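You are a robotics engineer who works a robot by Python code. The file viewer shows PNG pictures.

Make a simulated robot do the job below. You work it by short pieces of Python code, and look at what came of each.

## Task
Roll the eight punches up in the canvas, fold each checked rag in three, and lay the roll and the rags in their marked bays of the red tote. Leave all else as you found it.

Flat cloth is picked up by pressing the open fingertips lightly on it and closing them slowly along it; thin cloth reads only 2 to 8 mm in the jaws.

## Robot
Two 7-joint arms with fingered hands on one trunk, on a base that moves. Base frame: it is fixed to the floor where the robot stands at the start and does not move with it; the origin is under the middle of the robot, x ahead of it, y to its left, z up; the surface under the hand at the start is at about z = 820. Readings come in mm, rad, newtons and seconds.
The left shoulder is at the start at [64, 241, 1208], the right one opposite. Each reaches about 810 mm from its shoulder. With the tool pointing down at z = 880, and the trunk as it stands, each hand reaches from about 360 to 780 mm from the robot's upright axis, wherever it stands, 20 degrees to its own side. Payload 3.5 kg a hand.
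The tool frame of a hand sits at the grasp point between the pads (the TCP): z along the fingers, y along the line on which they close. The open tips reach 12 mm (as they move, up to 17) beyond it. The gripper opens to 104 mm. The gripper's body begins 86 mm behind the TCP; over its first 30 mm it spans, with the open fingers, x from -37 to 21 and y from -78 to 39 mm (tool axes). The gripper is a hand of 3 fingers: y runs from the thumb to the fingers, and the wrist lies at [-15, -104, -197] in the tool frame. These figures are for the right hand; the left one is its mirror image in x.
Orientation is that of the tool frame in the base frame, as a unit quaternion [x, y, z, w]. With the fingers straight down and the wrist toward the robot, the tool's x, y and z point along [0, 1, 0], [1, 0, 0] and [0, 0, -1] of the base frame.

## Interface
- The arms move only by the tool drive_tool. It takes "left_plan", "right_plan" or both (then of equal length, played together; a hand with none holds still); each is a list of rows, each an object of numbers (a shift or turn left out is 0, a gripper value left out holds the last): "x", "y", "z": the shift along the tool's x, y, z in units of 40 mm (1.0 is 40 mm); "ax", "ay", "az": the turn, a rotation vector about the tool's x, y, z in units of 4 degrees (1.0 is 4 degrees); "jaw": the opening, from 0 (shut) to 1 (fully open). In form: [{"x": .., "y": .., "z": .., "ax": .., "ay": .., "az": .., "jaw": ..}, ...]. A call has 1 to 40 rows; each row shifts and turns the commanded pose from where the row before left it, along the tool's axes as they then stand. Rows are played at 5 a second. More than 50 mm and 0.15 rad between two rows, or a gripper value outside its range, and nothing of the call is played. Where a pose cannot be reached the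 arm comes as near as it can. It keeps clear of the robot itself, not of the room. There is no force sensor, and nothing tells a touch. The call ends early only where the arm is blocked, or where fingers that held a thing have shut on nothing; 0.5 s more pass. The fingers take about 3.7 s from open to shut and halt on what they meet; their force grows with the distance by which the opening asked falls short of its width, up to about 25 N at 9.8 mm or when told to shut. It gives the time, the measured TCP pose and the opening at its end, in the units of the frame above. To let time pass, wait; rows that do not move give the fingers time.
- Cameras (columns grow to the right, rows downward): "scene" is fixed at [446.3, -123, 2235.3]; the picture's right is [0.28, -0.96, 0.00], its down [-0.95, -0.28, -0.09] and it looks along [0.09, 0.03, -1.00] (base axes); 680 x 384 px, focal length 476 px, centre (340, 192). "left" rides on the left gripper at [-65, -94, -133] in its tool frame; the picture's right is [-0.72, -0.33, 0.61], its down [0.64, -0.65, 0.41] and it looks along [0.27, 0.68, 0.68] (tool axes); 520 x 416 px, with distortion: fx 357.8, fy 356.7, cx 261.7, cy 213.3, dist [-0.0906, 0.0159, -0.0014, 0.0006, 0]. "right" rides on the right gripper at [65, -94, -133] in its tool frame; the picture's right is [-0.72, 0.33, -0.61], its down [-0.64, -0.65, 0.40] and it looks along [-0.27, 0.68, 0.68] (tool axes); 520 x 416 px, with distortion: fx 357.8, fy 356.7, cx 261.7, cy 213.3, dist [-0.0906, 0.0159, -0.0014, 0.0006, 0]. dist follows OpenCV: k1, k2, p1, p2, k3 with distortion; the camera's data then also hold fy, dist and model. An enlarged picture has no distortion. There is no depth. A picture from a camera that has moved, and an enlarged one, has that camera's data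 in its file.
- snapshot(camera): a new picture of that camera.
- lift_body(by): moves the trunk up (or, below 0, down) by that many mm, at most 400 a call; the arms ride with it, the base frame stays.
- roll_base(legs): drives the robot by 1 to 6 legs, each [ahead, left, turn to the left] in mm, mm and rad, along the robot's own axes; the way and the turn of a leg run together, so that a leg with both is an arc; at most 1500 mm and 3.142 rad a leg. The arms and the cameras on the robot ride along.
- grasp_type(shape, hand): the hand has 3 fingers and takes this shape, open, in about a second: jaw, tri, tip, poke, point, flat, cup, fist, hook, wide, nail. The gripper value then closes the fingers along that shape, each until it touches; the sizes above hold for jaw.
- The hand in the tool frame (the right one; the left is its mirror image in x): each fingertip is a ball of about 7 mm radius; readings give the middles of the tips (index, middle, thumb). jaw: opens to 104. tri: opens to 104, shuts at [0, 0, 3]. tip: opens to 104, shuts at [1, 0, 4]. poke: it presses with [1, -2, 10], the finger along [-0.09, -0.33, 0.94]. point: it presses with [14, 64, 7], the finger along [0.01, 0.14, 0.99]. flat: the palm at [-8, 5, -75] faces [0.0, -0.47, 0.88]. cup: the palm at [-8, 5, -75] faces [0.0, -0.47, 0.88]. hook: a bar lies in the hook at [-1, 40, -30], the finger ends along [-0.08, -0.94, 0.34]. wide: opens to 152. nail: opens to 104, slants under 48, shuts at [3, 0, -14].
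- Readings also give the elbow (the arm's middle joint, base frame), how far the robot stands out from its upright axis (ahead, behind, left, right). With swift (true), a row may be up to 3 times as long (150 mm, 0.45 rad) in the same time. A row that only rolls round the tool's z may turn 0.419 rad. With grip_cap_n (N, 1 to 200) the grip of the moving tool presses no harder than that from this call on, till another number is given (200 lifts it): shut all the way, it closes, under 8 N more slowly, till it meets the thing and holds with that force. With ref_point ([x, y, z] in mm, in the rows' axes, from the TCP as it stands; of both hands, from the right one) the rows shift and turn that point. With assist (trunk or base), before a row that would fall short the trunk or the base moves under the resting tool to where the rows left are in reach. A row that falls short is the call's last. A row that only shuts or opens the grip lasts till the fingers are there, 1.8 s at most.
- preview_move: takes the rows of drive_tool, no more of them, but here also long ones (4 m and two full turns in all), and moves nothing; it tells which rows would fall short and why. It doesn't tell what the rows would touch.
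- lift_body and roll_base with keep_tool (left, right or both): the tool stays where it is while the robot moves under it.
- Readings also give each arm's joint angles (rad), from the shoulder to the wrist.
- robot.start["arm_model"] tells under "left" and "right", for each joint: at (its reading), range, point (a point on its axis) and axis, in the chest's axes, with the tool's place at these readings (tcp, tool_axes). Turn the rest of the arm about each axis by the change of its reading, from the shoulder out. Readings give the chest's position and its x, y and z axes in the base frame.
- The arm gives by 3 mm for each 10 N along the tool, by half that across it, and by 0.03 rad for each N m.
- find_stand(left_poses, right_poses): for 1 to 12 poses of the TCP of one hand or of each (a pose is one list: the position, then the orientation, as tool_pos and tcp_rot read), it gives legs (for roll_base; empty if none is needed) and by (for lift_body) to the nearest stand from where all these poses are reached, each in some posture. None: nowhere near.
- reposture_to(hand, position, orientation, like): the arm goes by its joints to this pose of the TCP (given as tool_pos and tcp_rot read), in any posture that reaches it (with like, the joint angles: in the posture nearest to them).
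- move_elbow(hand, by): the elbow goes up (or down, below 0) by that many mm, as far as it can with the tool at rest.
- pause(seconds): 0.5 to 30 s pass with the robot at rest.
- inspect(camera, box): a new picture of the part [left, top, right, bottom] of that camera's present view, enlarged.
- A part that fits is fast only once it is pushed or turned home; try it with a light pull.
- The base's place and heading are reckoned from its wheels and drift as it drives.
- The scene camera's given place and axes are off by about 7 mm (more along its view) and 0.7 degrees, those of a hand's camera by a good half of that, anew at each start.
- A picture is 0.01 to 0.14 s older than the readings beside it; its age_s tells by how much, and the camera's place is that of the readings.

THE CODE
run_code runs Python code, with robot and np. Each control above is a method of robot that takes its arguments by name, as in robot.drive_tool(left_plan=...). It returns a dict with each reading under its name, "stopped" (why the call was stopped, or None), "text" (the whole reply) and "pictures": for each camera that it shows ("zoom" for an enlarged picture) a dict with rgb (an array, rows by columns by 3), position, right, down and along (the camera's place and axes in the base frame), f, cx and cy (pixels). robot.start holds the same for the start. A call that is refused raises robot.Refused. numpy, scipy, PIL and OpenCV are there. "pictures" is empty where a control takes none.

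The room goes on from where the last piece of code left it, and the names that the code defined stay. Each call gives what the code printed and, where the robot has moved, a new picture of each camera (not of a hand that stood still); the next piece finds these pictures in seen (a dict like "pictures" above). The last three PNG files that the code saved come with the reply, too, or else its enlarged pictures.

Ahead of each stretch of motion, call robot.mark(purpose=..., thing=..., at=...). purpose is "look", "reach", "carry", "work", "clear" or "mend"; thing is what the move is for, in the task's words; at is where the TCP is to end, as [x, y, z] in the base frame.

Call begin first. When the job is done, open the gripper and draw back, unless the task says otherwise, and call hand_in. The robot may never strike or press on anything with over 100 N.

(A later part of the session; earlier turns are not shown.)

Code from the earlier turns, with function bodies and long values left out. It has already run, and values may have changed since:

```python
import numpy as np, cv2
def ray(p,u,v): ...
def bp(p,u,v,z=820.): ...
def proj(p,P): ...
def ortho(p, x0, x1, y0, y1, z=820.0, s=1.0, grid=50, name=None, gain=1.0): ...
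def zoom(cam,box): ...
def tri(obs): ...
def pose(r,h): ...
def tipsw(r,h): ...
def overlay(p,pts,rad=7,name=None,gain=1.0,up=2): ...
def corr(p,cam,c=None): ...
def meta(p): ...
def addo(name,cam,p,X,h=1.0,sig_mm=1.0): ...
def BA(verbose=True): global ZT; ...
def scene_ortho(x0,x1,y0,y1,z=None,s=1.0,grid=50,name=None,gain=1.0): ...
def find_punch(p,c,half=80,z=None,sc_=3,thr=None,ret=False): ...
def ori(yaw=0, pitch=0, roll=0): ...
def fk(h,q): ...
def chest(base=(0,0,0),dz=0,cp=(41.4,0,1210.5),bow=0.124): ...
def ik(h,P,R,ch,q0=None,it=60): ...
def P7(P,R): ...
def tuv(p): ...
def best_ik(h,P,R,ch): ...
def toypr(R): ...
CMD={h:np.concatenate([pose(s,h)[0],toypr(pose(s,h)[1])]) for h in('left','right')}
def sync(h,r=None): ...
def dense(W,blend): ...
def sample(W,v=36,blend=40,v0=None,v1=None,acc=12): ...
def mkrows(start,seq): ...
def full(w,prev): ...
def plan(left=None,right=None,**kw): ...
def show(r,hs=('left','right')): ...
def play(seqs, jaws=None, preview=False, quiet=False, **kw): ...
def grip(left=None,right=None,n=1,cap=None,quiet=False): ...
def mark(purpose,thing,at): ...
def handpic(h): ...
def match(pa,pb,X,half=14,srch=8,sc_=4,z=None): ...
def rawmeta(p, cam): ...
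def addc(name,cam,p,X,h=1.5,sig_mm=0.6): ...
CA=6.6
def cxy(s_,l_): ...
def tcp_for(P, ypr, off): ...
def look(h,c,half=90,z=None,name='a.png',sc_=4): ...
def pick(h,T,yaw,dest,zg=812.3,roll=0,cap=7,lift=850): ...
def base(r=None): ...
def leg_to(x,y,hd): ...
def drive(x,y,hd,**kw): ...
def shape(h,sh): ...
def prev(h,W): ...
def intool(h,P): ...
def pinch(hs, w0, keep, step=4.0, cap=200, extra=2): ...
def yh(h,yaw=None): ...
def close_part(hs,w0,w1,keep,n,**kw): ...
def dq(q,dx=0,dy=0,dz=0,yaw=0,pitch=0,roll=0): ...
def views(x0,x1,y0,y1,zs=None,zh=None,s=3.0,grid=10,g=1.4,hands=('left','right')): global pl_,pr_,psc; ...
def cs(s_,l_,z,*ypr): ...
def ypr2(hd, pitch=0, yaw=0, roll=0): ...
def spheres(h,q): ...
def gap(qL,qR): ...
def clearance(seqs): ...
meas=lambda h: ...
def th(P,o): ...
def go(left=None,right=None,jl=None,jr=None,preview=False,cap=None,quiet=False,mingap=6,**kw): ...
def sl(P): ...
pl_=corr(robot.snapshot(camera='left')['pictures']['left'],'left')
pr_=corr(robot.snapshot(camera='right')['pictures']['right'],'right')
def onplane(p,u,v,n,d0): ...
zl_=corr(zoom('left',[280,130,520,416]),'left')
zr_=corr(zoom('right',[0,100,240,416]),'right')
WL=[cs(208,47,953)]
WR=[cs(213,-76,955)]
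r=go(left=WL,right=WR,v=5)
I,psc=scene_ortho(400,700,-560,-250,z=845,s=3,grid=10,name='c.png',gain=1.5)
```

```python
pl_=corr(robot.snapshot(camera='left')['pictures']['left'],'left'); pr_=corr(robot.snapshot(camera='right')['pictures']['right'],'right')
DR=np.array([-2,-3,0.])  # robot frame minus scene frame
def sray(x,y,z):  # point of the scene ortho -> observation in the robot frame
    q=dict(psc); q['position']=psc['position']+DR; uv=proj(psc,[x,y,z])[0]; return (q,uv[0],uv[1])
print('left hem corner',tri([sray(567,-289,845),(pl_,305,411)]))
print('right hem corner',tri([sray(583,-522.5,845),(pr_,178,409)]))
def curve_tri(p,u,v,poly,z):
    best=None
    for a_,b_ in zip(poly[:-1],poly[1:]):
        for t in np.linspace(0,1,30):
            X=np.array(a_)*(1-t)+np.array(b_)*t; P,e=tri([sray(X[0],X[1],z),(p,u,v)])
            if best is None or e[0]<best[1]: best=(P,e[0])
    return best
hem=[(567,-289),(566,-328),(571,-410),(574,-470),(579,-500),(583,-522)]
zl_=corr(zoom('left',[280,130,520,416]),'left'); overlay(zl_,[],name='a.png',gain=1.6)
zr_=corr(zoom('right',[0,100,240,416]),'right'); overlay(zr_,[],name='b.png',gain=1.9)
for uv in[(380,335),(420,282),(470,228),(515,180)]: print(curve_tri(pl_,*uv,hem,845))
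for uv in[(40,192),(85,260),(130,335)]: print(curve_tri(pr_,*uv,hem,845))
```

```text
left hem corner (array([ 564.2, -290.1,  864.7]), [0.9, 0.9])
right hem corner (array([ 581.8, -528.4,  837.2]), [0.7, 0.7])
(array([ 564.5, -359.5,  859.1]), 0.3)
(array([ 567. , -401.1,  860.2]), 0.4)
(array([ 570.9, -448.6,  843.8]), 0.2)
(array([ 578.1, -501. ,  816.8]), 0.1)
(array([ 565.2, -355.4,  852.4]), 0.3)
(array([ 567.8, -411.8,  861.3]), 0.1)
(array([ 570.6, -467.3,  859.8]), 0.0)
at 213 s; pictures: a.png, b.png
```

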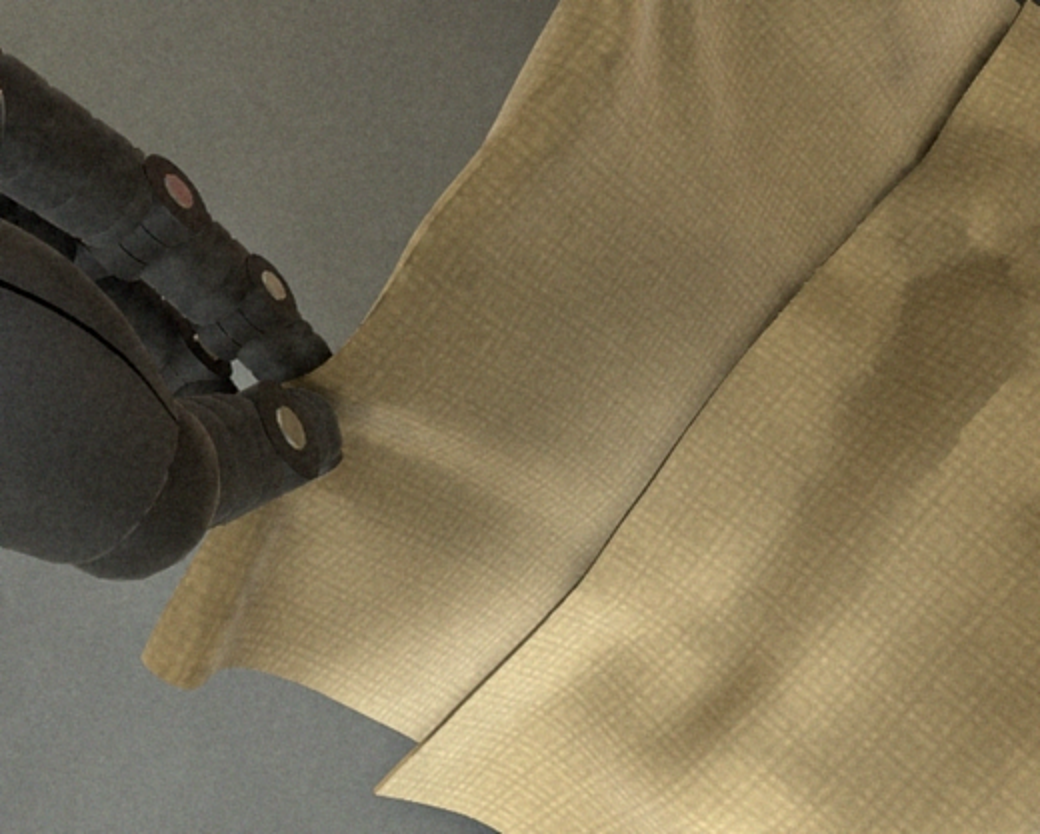

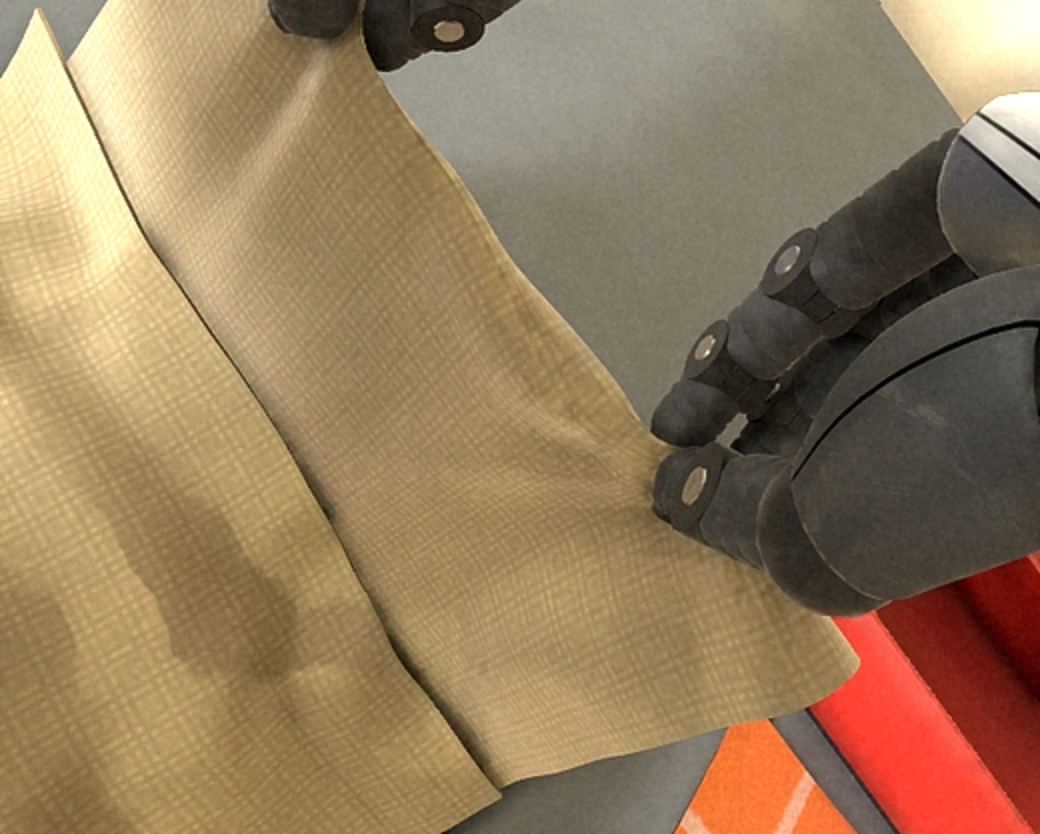

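```python
def arc(l_,R_,yaw,s0=172):
    W=[]
    for ang,pit in((95,2),(120,6),(148,12),(170,16)):
        a_=np.radians(ang); W.append(cs(s0+R_*np.cos(a_),l_,848+R_*np.sin(a_),*ypr2(CA,pit,yaw,0)))
    W.append(cs(s0-R_+6,l_,838,*ypr2(CA,18,yaw,0))); return W
WL=arc(47,104,-20); WR=arc(-76,110,20,173)
r=go(left=WL,right=WR,v=12,blend=25)
print(r['left_fingertips'],r['right_fingertips'])
I,psc=scene_ortho(360,660,-560,-250,z=835,s=3,grid=10,name='c.png',gain=1.5)
```

```text
L t 217.4 pos [ 449.5 -370.3  838.2] ypr [-14.5  16.9   6.5] err [-0.6  0.   0.2] w 1.6 el [344.0, -98.0, 1133.0] q [1.49, 0.37, -2.21, 2.15, 0.02, -1.43, 1.89]
R t 217.4 pos [ 458.5 -493.4  836.9] ypr [27.5 16.9 -6.4] err [-0.8 -0.3 -1.1] w 4.8 el [258.0, -833.0, 970.0] q [0.51, 0.61, -1.18, 2.21, -0.23, -1.27, 0.97]
[[-7.0, 9.3, 4.3], [10.6, 3.8, 2.6], [-3.5, -3.3, 1.6]] [[6.7, 6.6, 3.6], [-10.7, 5.7, 2.1], [0.2, -4.3, 0.6]]
at 217 s; pictures: scene, right, left, c.png
```

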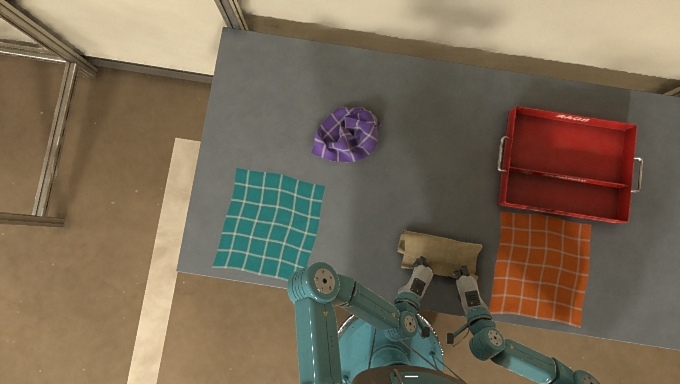

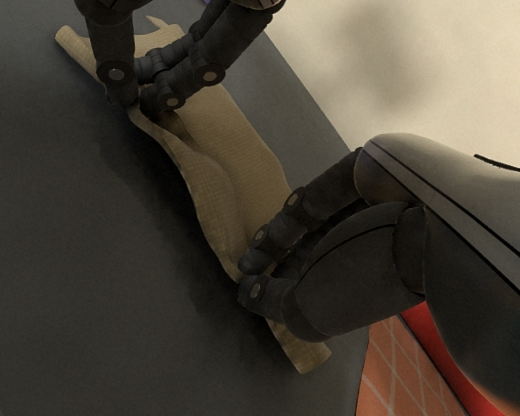

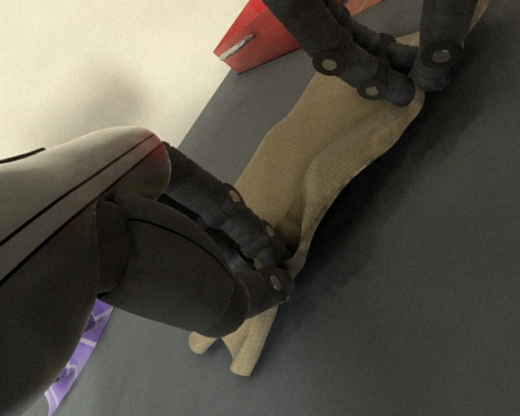

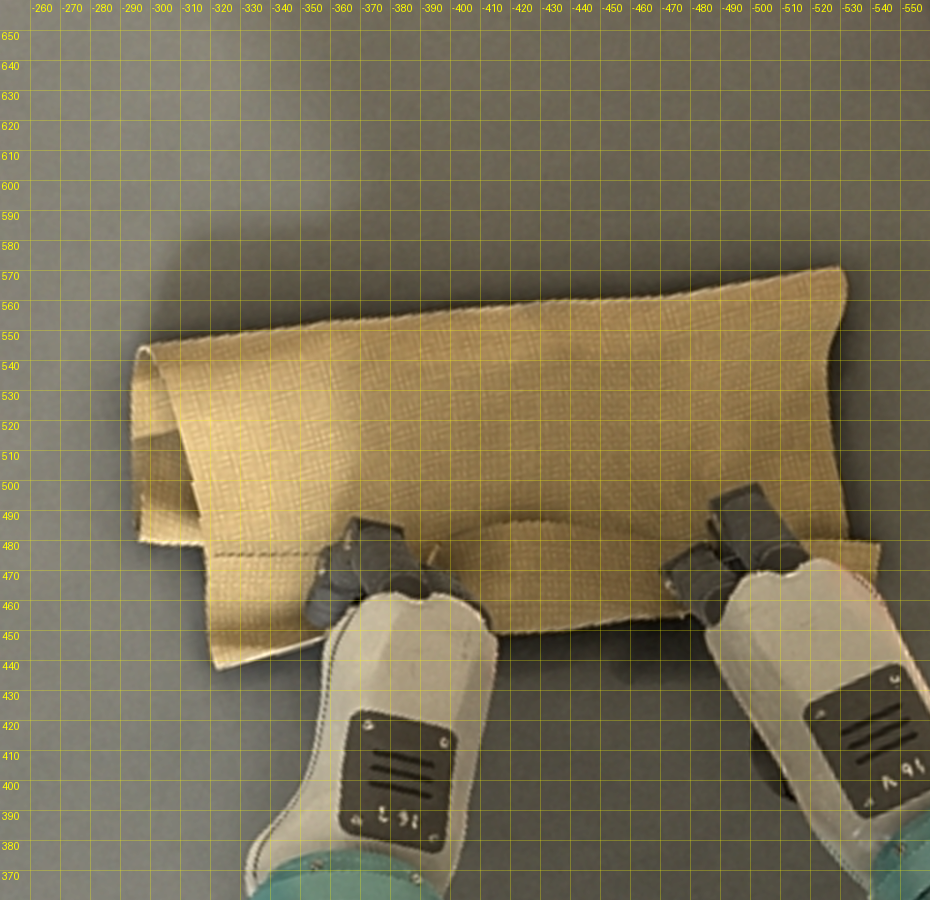

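```python
zl_=corr(zoom('left',[160,290,290,390]),'left'); overlay(zl_,[],name='a.png',gain=1.6)
zr_=corr(zoom('right',[40,0,260,170]),'right'); overlay(zr_,[],name='b.png',gain=2.2)
z_=zoom('scene',[390,222,490,285]); overlay(z_,[],name='c.png',gain=1.5)
```

```text
at 217 s; pictures: a.png, b.png, c.png
```

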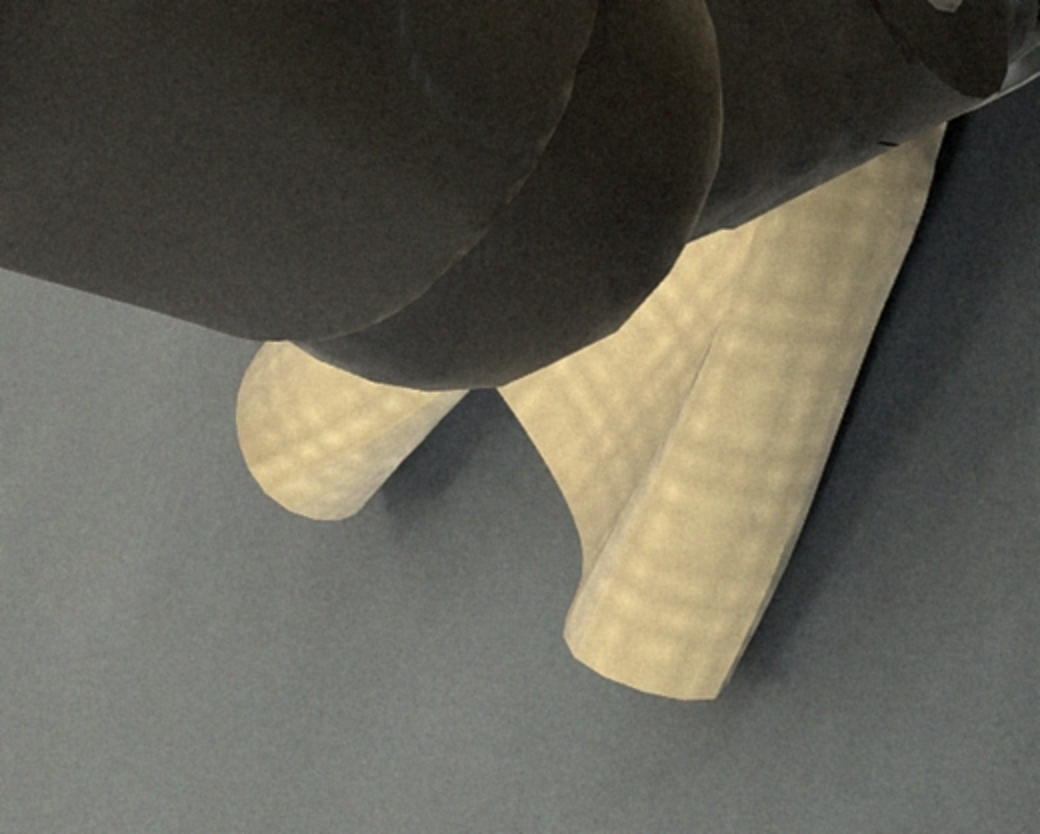

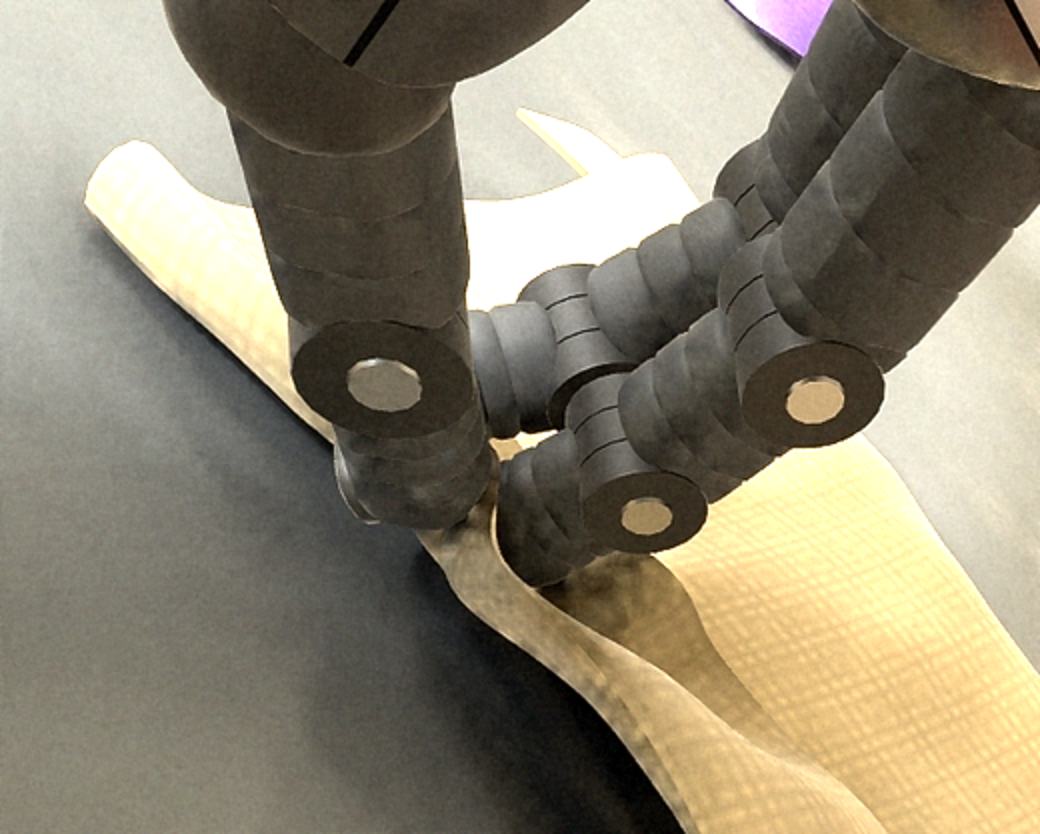

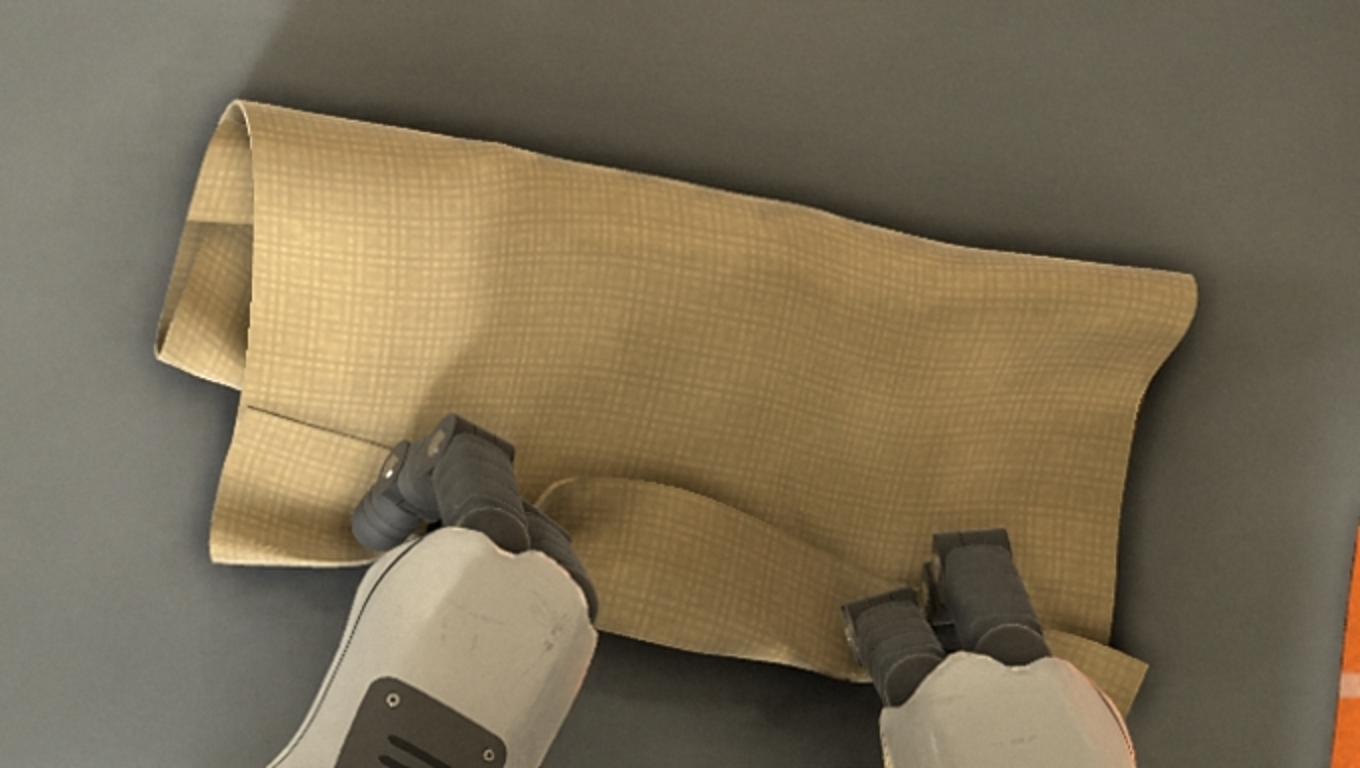

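```python
def arc_back(l_,R_,yaw,send,s0=172):
    W=[]
    for ang,pit in((165,14),(140,10),(110,4),(75,0)):
        a_=np.radians(ang); W.append(cs(s0+R_*np.cos(a_),l_,848+R_*np.sin(a_),*ypr2(CA,pit,yaw,0)))
    W+=[cs(send-35,l_,905,*ypr2(CA,0,yaw,0)),cs(send-6,l_,850)]; return W
WL=arc_back(50,98,-20,288); WR=arc_back(-72,104,20,294,173)
mark('mend','canvas',WR[-1])
r=go(left=WL,right=WR,v=18,blend=30)
print(r['left_fingertips'],r['right_fingertips'])
I,psc=scene_ortho(440,740,-560,-250,z=845,s=3,grid=10,name='c.png',gain=1.5)
```

```text
L t 221.9 pos [ 656.4 -343.5  850.2] ypr [-13.6   0.2   0. ] err [ 0.  -0.1  0.2] w 1.6 el [367.0, -142.0, 1171.0] q [1.61, 0.22, -2.03, 1.17, 1.08, -0.62, 1.0]
R t 221.9 pos [ 675.7 -464.3  849.4] ypr [26.7  0.2 -0.1] err [-0.7 -0.4 -0.6] w 3.2 el [381.0, -712.0, 1038.0] q [1.03, 0.22, -0.93, 1.18, 0.56, -1.06, 0.39]
[[-7.0, 9.3, 4.3], [10.6, 3.8, 2.6], [-3.5, -3.3, 1.6]] [[5.8, 8.0, 2.6], [-10.4, 6.0, 3.4], [0.2, -4.3, 0.6]]
at 222 s; pictures: scene, right, left, c.png
```

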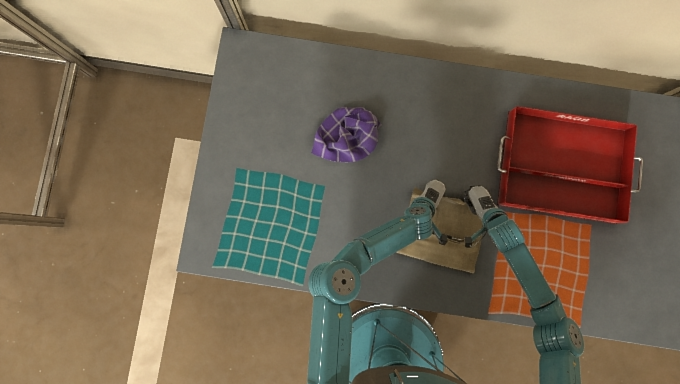

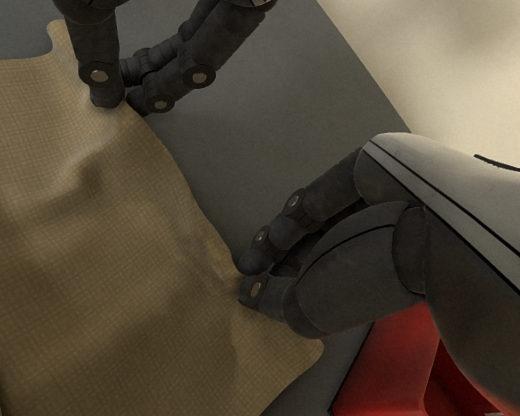

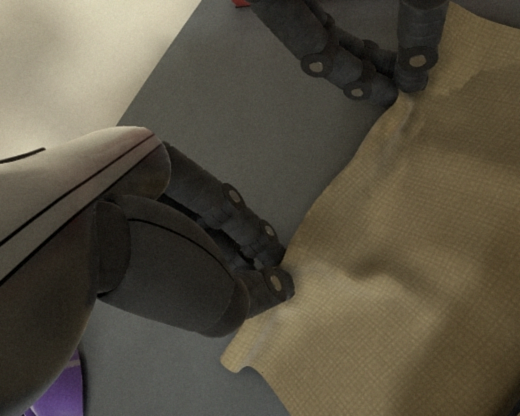

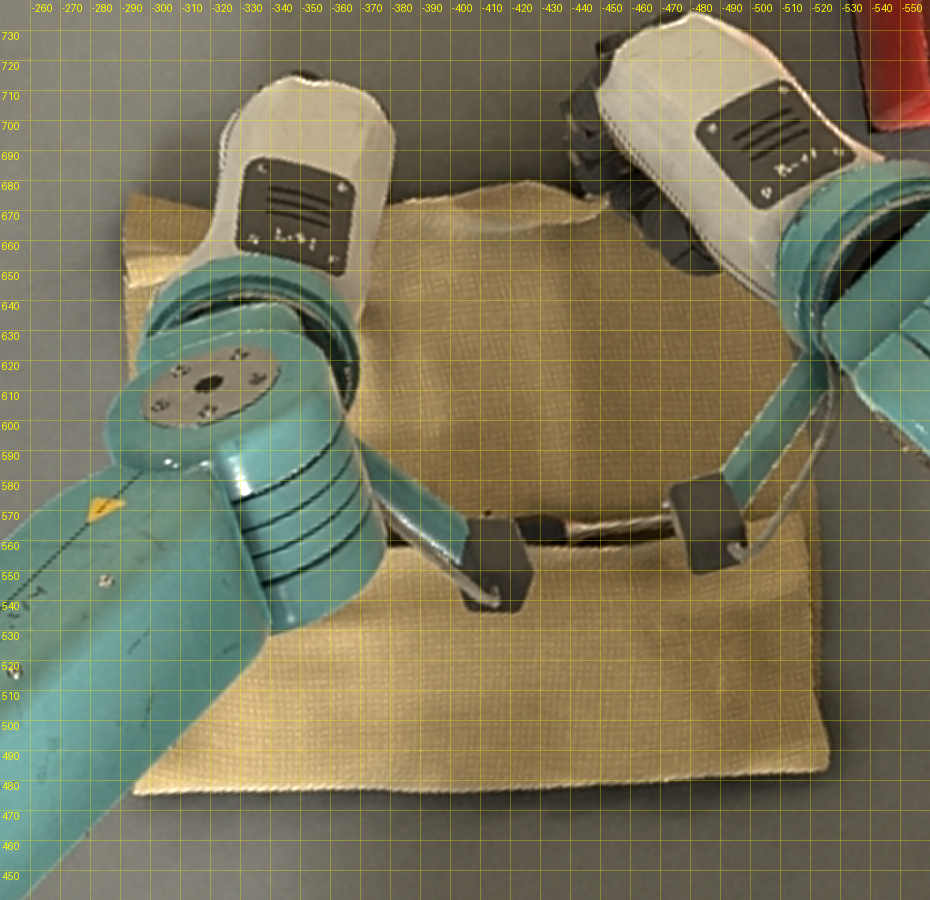

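```python
mark('work','canvas',cs(228,-72,983))
WL=[cs(310,50,878),cs(282,50,928),cs(228,50,976)]; WR=[cs(318,-72,878),cs(290,-72,930),cs(233,-72,981)]
r=go(left=WL,right=WR,v=8,blend=25)
print(r['left_fingertips'],r['right_fingertips'])
I,psc=scene_ortho(420,720,-560,-250,z=845,s=3,grid=10,name='c.png',gain=1.5)
```

```text
L t 226.8 pos [ 603.  -350.2  975.9] ypr [-13.5   0.2   0. ] err [ 0.3 -0.6 -0.1] w 1.6 el [349.0, -95.0, 1260.0] q [1.91, 0.39, -1.99, 1.63, 1.14, -0.86, 1.14]
R t 226.8 pos [ 621.4 -470.8  979.8] ypr [26.7  0.2 -0.1] err [-0.3 -0.6 -1.2] w 3.2 el [394.0, -748.0, 1068.0] q [1.12, 0.35, -0.87, 1.65, 0.65, -1.48, 0.56]
[[-7.0, 9.3, 4.3], [10.6, 3.8, 2.6], [-3.5, -3.3, 1.6]] [[5.8, 8.0, 2.6], [-10.3, 5.5, 2.0], [0.2, -4.3, 0.6]]
at 227 s; pictures: scene, right, left, c.png
```

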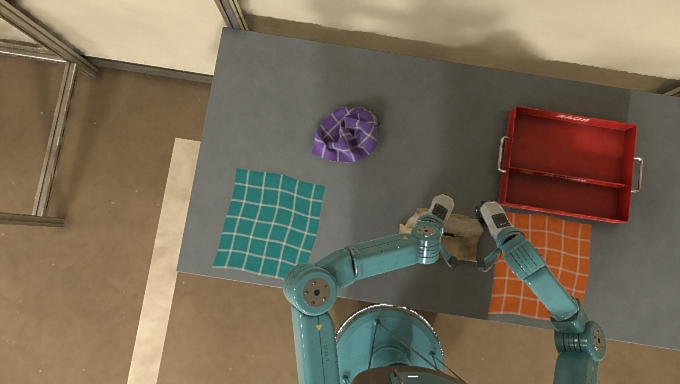

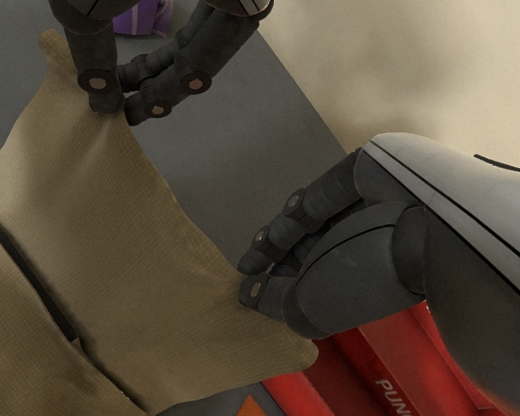

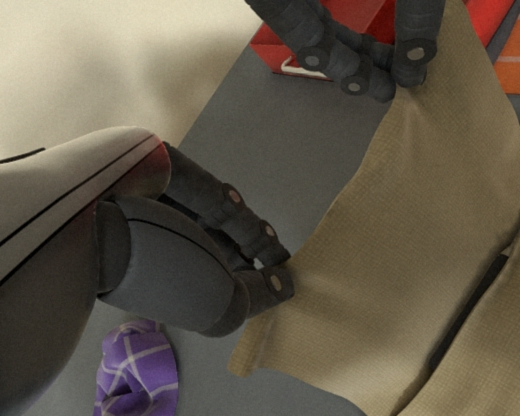

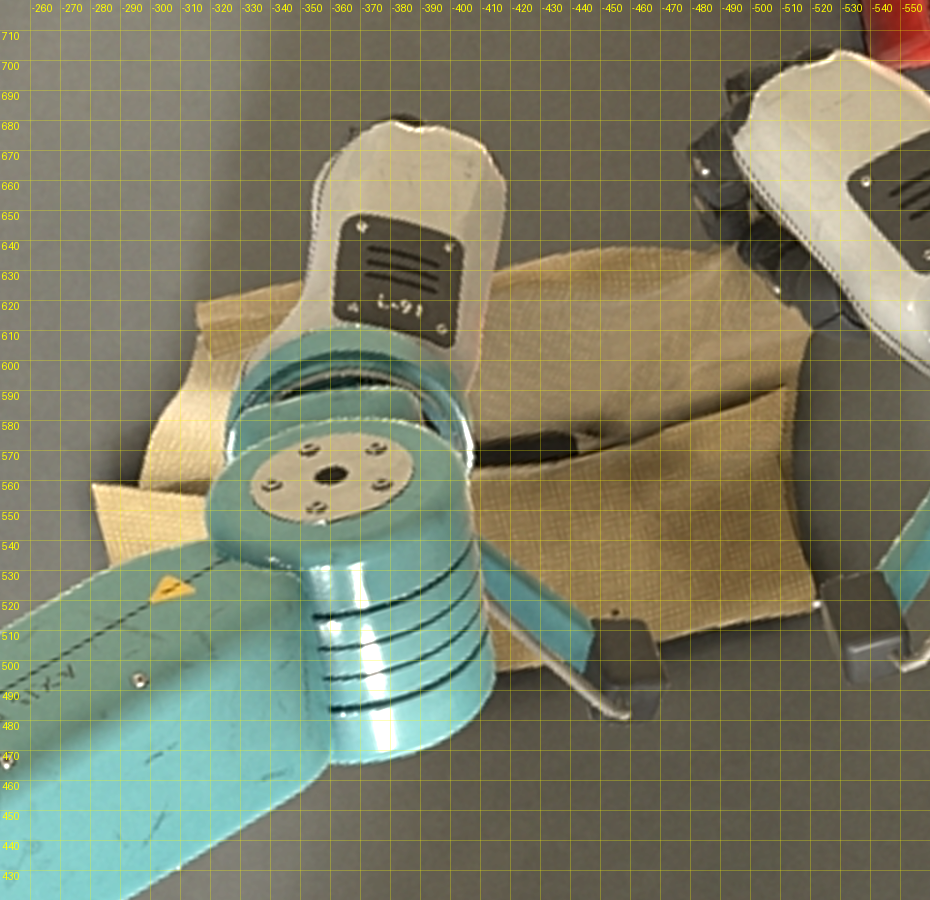

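```python
def arc(l_,R_,yaw,s0):
    W=[]
    for ang,pit in((92,2),(120,6),(148,12),(170,16)):
        a_=np.radians(ang); W.append(cs(s0+R_*np.cos(a_),l_,852+R_*np.sin(a_),*ypr2(CA,pit,yaw,0)))
    W.append(cs(s0-R_+6,l_,838,*ypr2(CA,18,yaw,0))); return W
WL=arc(55,131,-20,185); WR=arc(-67,140,20,190)
r=go(left=WL,right=WR,v=13,blend=25)
print(r['left_fingertips'],r['right_fingertips'])
I,psc=scene_ortho(360,660,-560,-250,z=835,s=3,grid=10,name='c.png',gain=1.5)
```

```text
L t 232.9 pos [ 435.3 -363.7  838.6] ypr [-14.5  16.7   6.5] err [0.  0.3 0.6] w 1.6 el [341.0, -93.0, 1131.0] q [1.48, 0.39, -2.23, 2.2, 0.0, -1.47, 1.9]
R t 232.9 pos [ 444.1 -485.6  837.1] ypr [27.4 16.7 -6. ] err [-1.2  0.  -0.9] w 3.2 el [267.0, -829.0, 974.0] q [0.56, 0.6, -1.27, 2.23, -0.26, -1.32, 1.04]
[[-7.4, 11.0, 3.9], [10.6, 3.8, 2.6], [-3.5, -3.3, 1.6]] [[5.8, 8.0, 2.6], [-10.3, 5.5, 2.0], [0.2, -4.3, 0.6]]
at 233 s; pictures: scene, right, left, c.png
```

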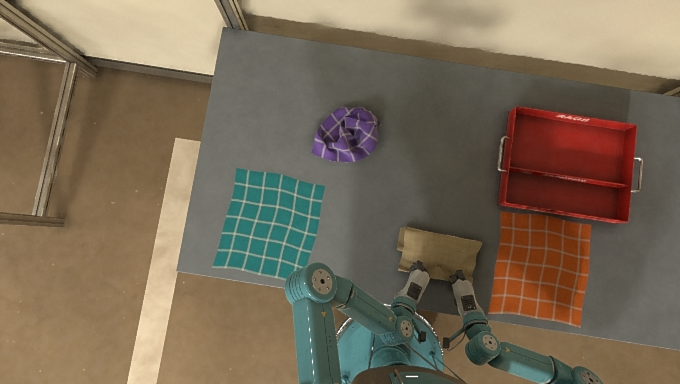

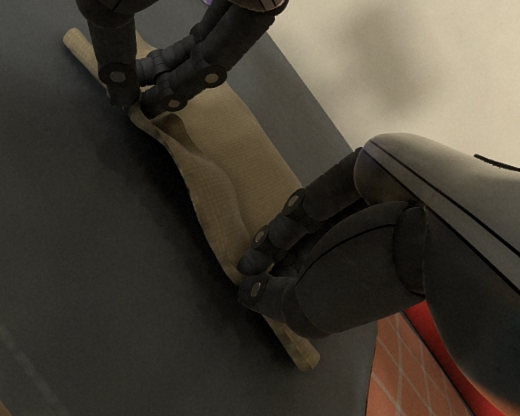

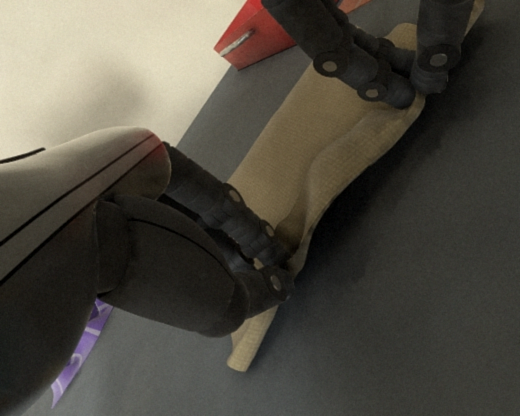

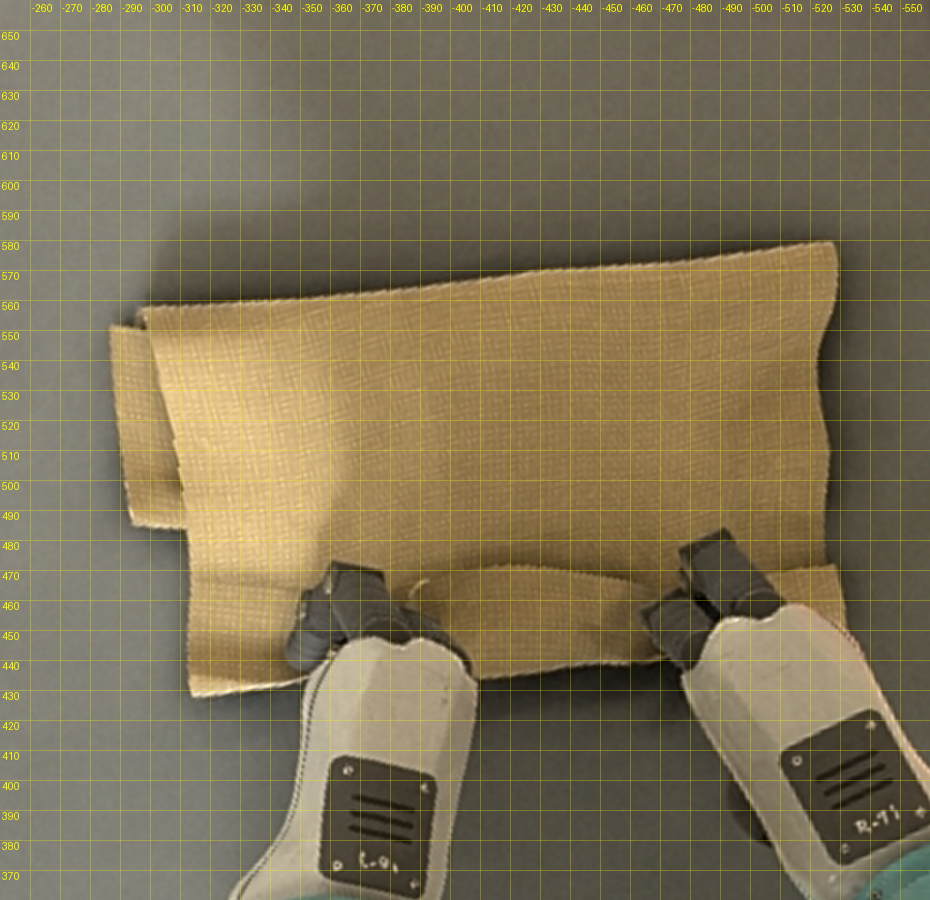

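```python
mark('clear','canvas',cs(80,50,865))
qL=CMD['left'].copy(); qR=CMD['right'].copy()
play({'right':np.array([dq(qR,dz=2)]),'left':np.array([dq(qL,dz=2)])},{'right':{0:20},'left':{0:20}},quiet=True)
FG=lambda h,w: [2.5 if h=='left' else -2.5,w/2+7,3.5]
def fg(h,P,o,w): return (*tcp_for(P,o,FG(h,w)),*o)
oL=ypr2(CA,-8,-20,-3); oR=ypr2(CA,-8,20,3)
WL=[cs(58,55,862),fg('left',[*cxy(97,42),862],oL,36)]; WR=[cs(60,-67,862),fg('right',[*cxy(97,-48),862],oR,36)]
r=go(left=WL,right=WR,jl=36,jr=36,v=14,blend=12)
views(360,600,-560,-260,zs=832,zh=832,s=3.2,g=1.6)
```

```text
L t 236.6 pos [ 449.3 -369.3  868.8] ypr [-13.6  -6.3  -5.6] err [ 0.  -0.3  0.3] w 34.4 el [340.0, -69.0, 1199.0] q [1.71, 0.48, -2.08, 2.08, 0.72, -0.98, 1.64]
R t 236.6 pos [ 460.  -470.8  868.5] ypr [26.8 -6.5  5.5] err [-1.1  0.3 -0. ] w 36.4 el [326.0, -797.0, 1000.0] q [0.79, 0.5, -1.05, 2.09, 0.51, -1.5, 0.89]
[ 362.1 -400.1 1016.4] [ 363.4 -459.1 1021.5]
at 237 s; pictures: scene, right, left, c.png, a.png, b.png
```

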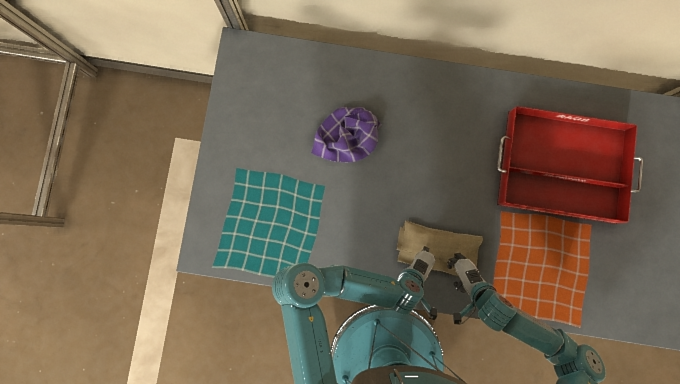

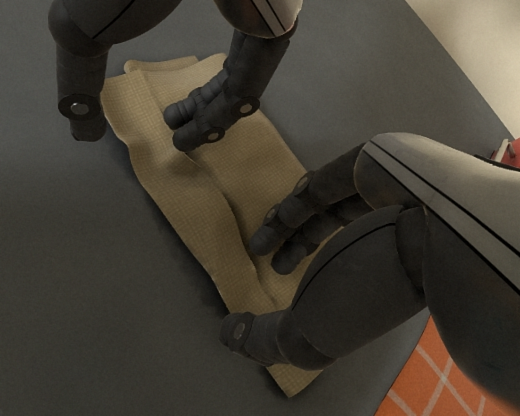

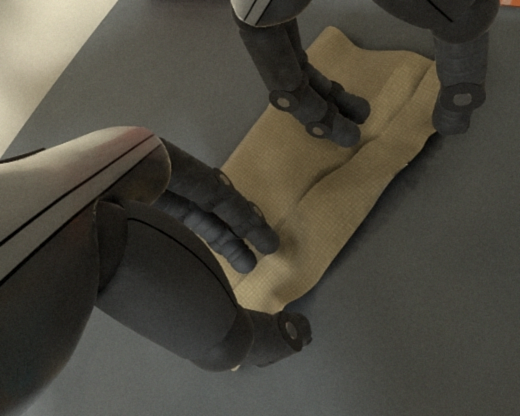

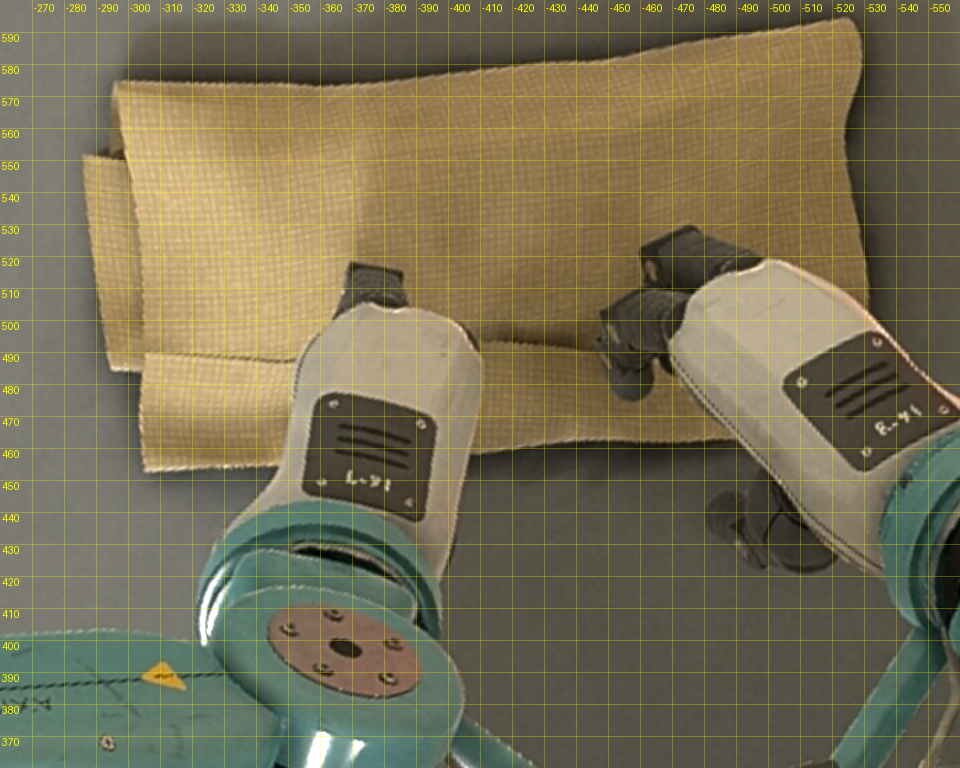

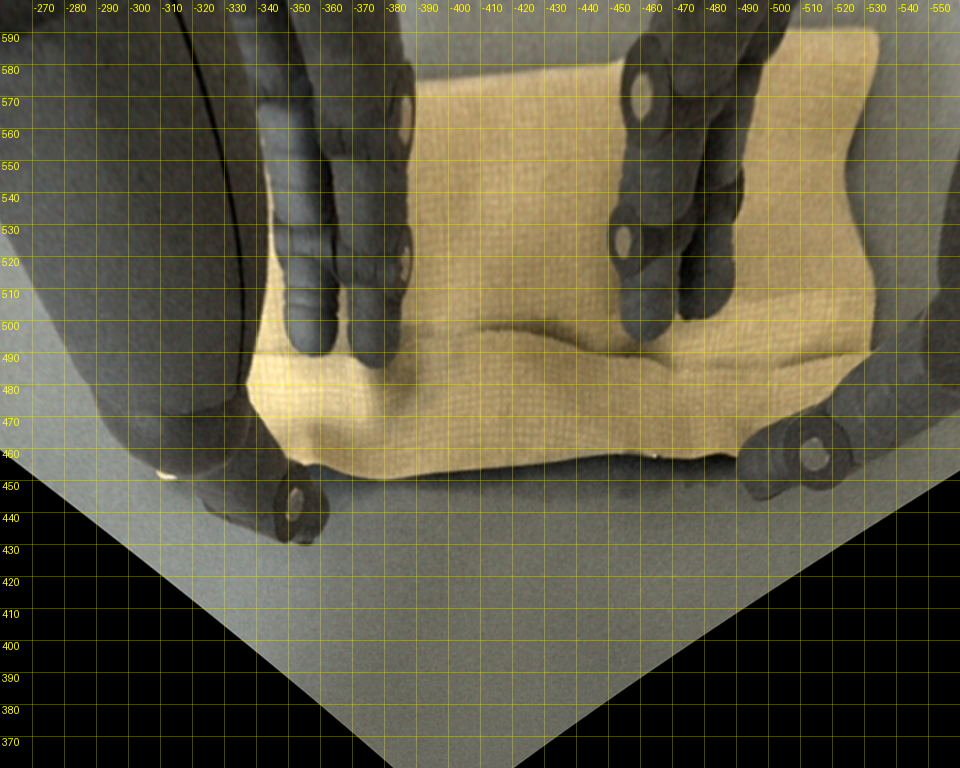

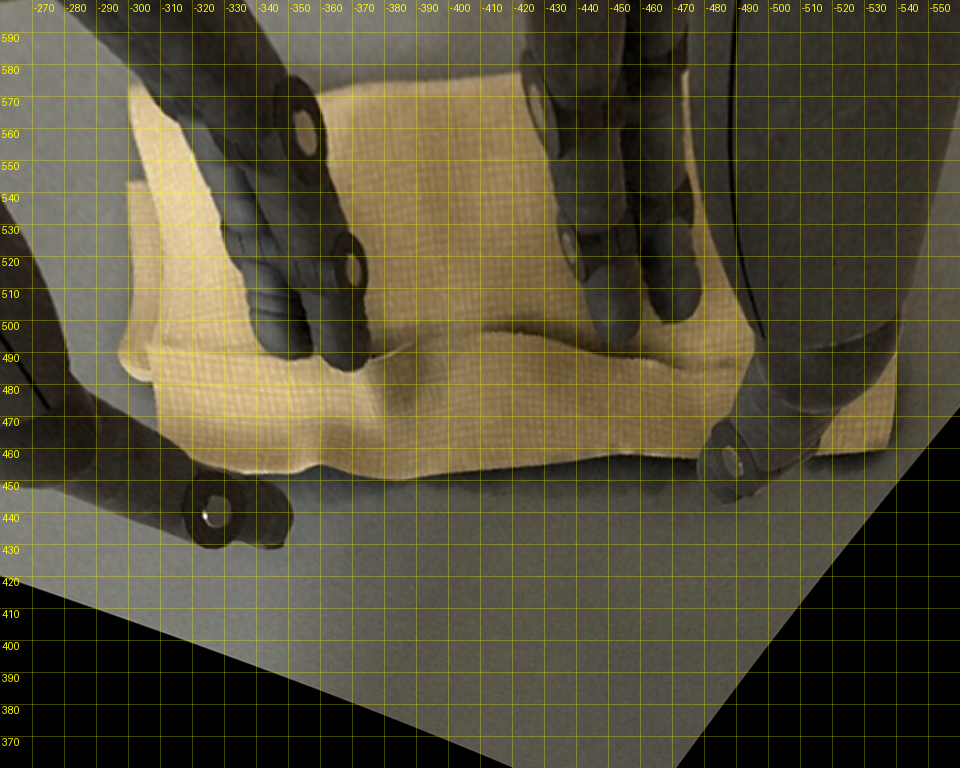

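```python
oL=(CA-22,-7,0); oR=(CA+22,-7,0)
def path(h,o,l_,s0):
    return [fg(h,[*cxy(s0+d_,l_),z],o,36) for d_,z in((0,856),(0,845.5),(-7,836),(-15,829.8),(-76,828.6))]
WL=path('left',oL,42,105); WR=path('right',oR,-58,96)
print(cxy(105,42),cxy(96,-58),clearance(plan(WL,WR)))
mark('work','canvas',WR[-1])
r=go(left=WL,right=WR,v=9,blend=5)
print(r['left_fingertips'],r['right_fingertips'])
views(340,620,-560,-260,zs=828,zh=824,s=3.2,g=1.6)
```

```text
[ 481.5 -371.7] [ 484.  -472.1] ((np.float64(9.6), (np.int64(0), np.int64(0))), 1, 7)
L t 239.9 pos [ 382.3 -376.   835.8] ypr [-15.4  -6.9   0.2] err [0.5 0.4 0.7] w 34.6 el [349.0, -92.0, 1166.0] q [1.6, 0.4, -2.13, 2.22, 0.54, -1.22, 1.77]
R t 239.9 pos [ 385.7 -490.8  835.1] ypr [29.  -6.7 -0.1] err [-0.2 -0.5 -0. ] w 36.6 el [293.0, -815.0, 982.0] q [0.66, 0.56, -1.2, 2.28, 0.28, -1.57, 0.96]
[[-6.3, 24.7, 3.9], [10.9, 25.3, 4.6], [0.1, -26.4, 3.0]] [[6.5, 24.9, 4.3], [-11.2, 24.9, 3.4], [-0.4, -25.8, 3.2]]
[ 291.3 -417.3  978.6] [ 282.1 -470.8  982.6]
at 240 s; pictures: scene, right, left, c.png, a.png, b.png
```

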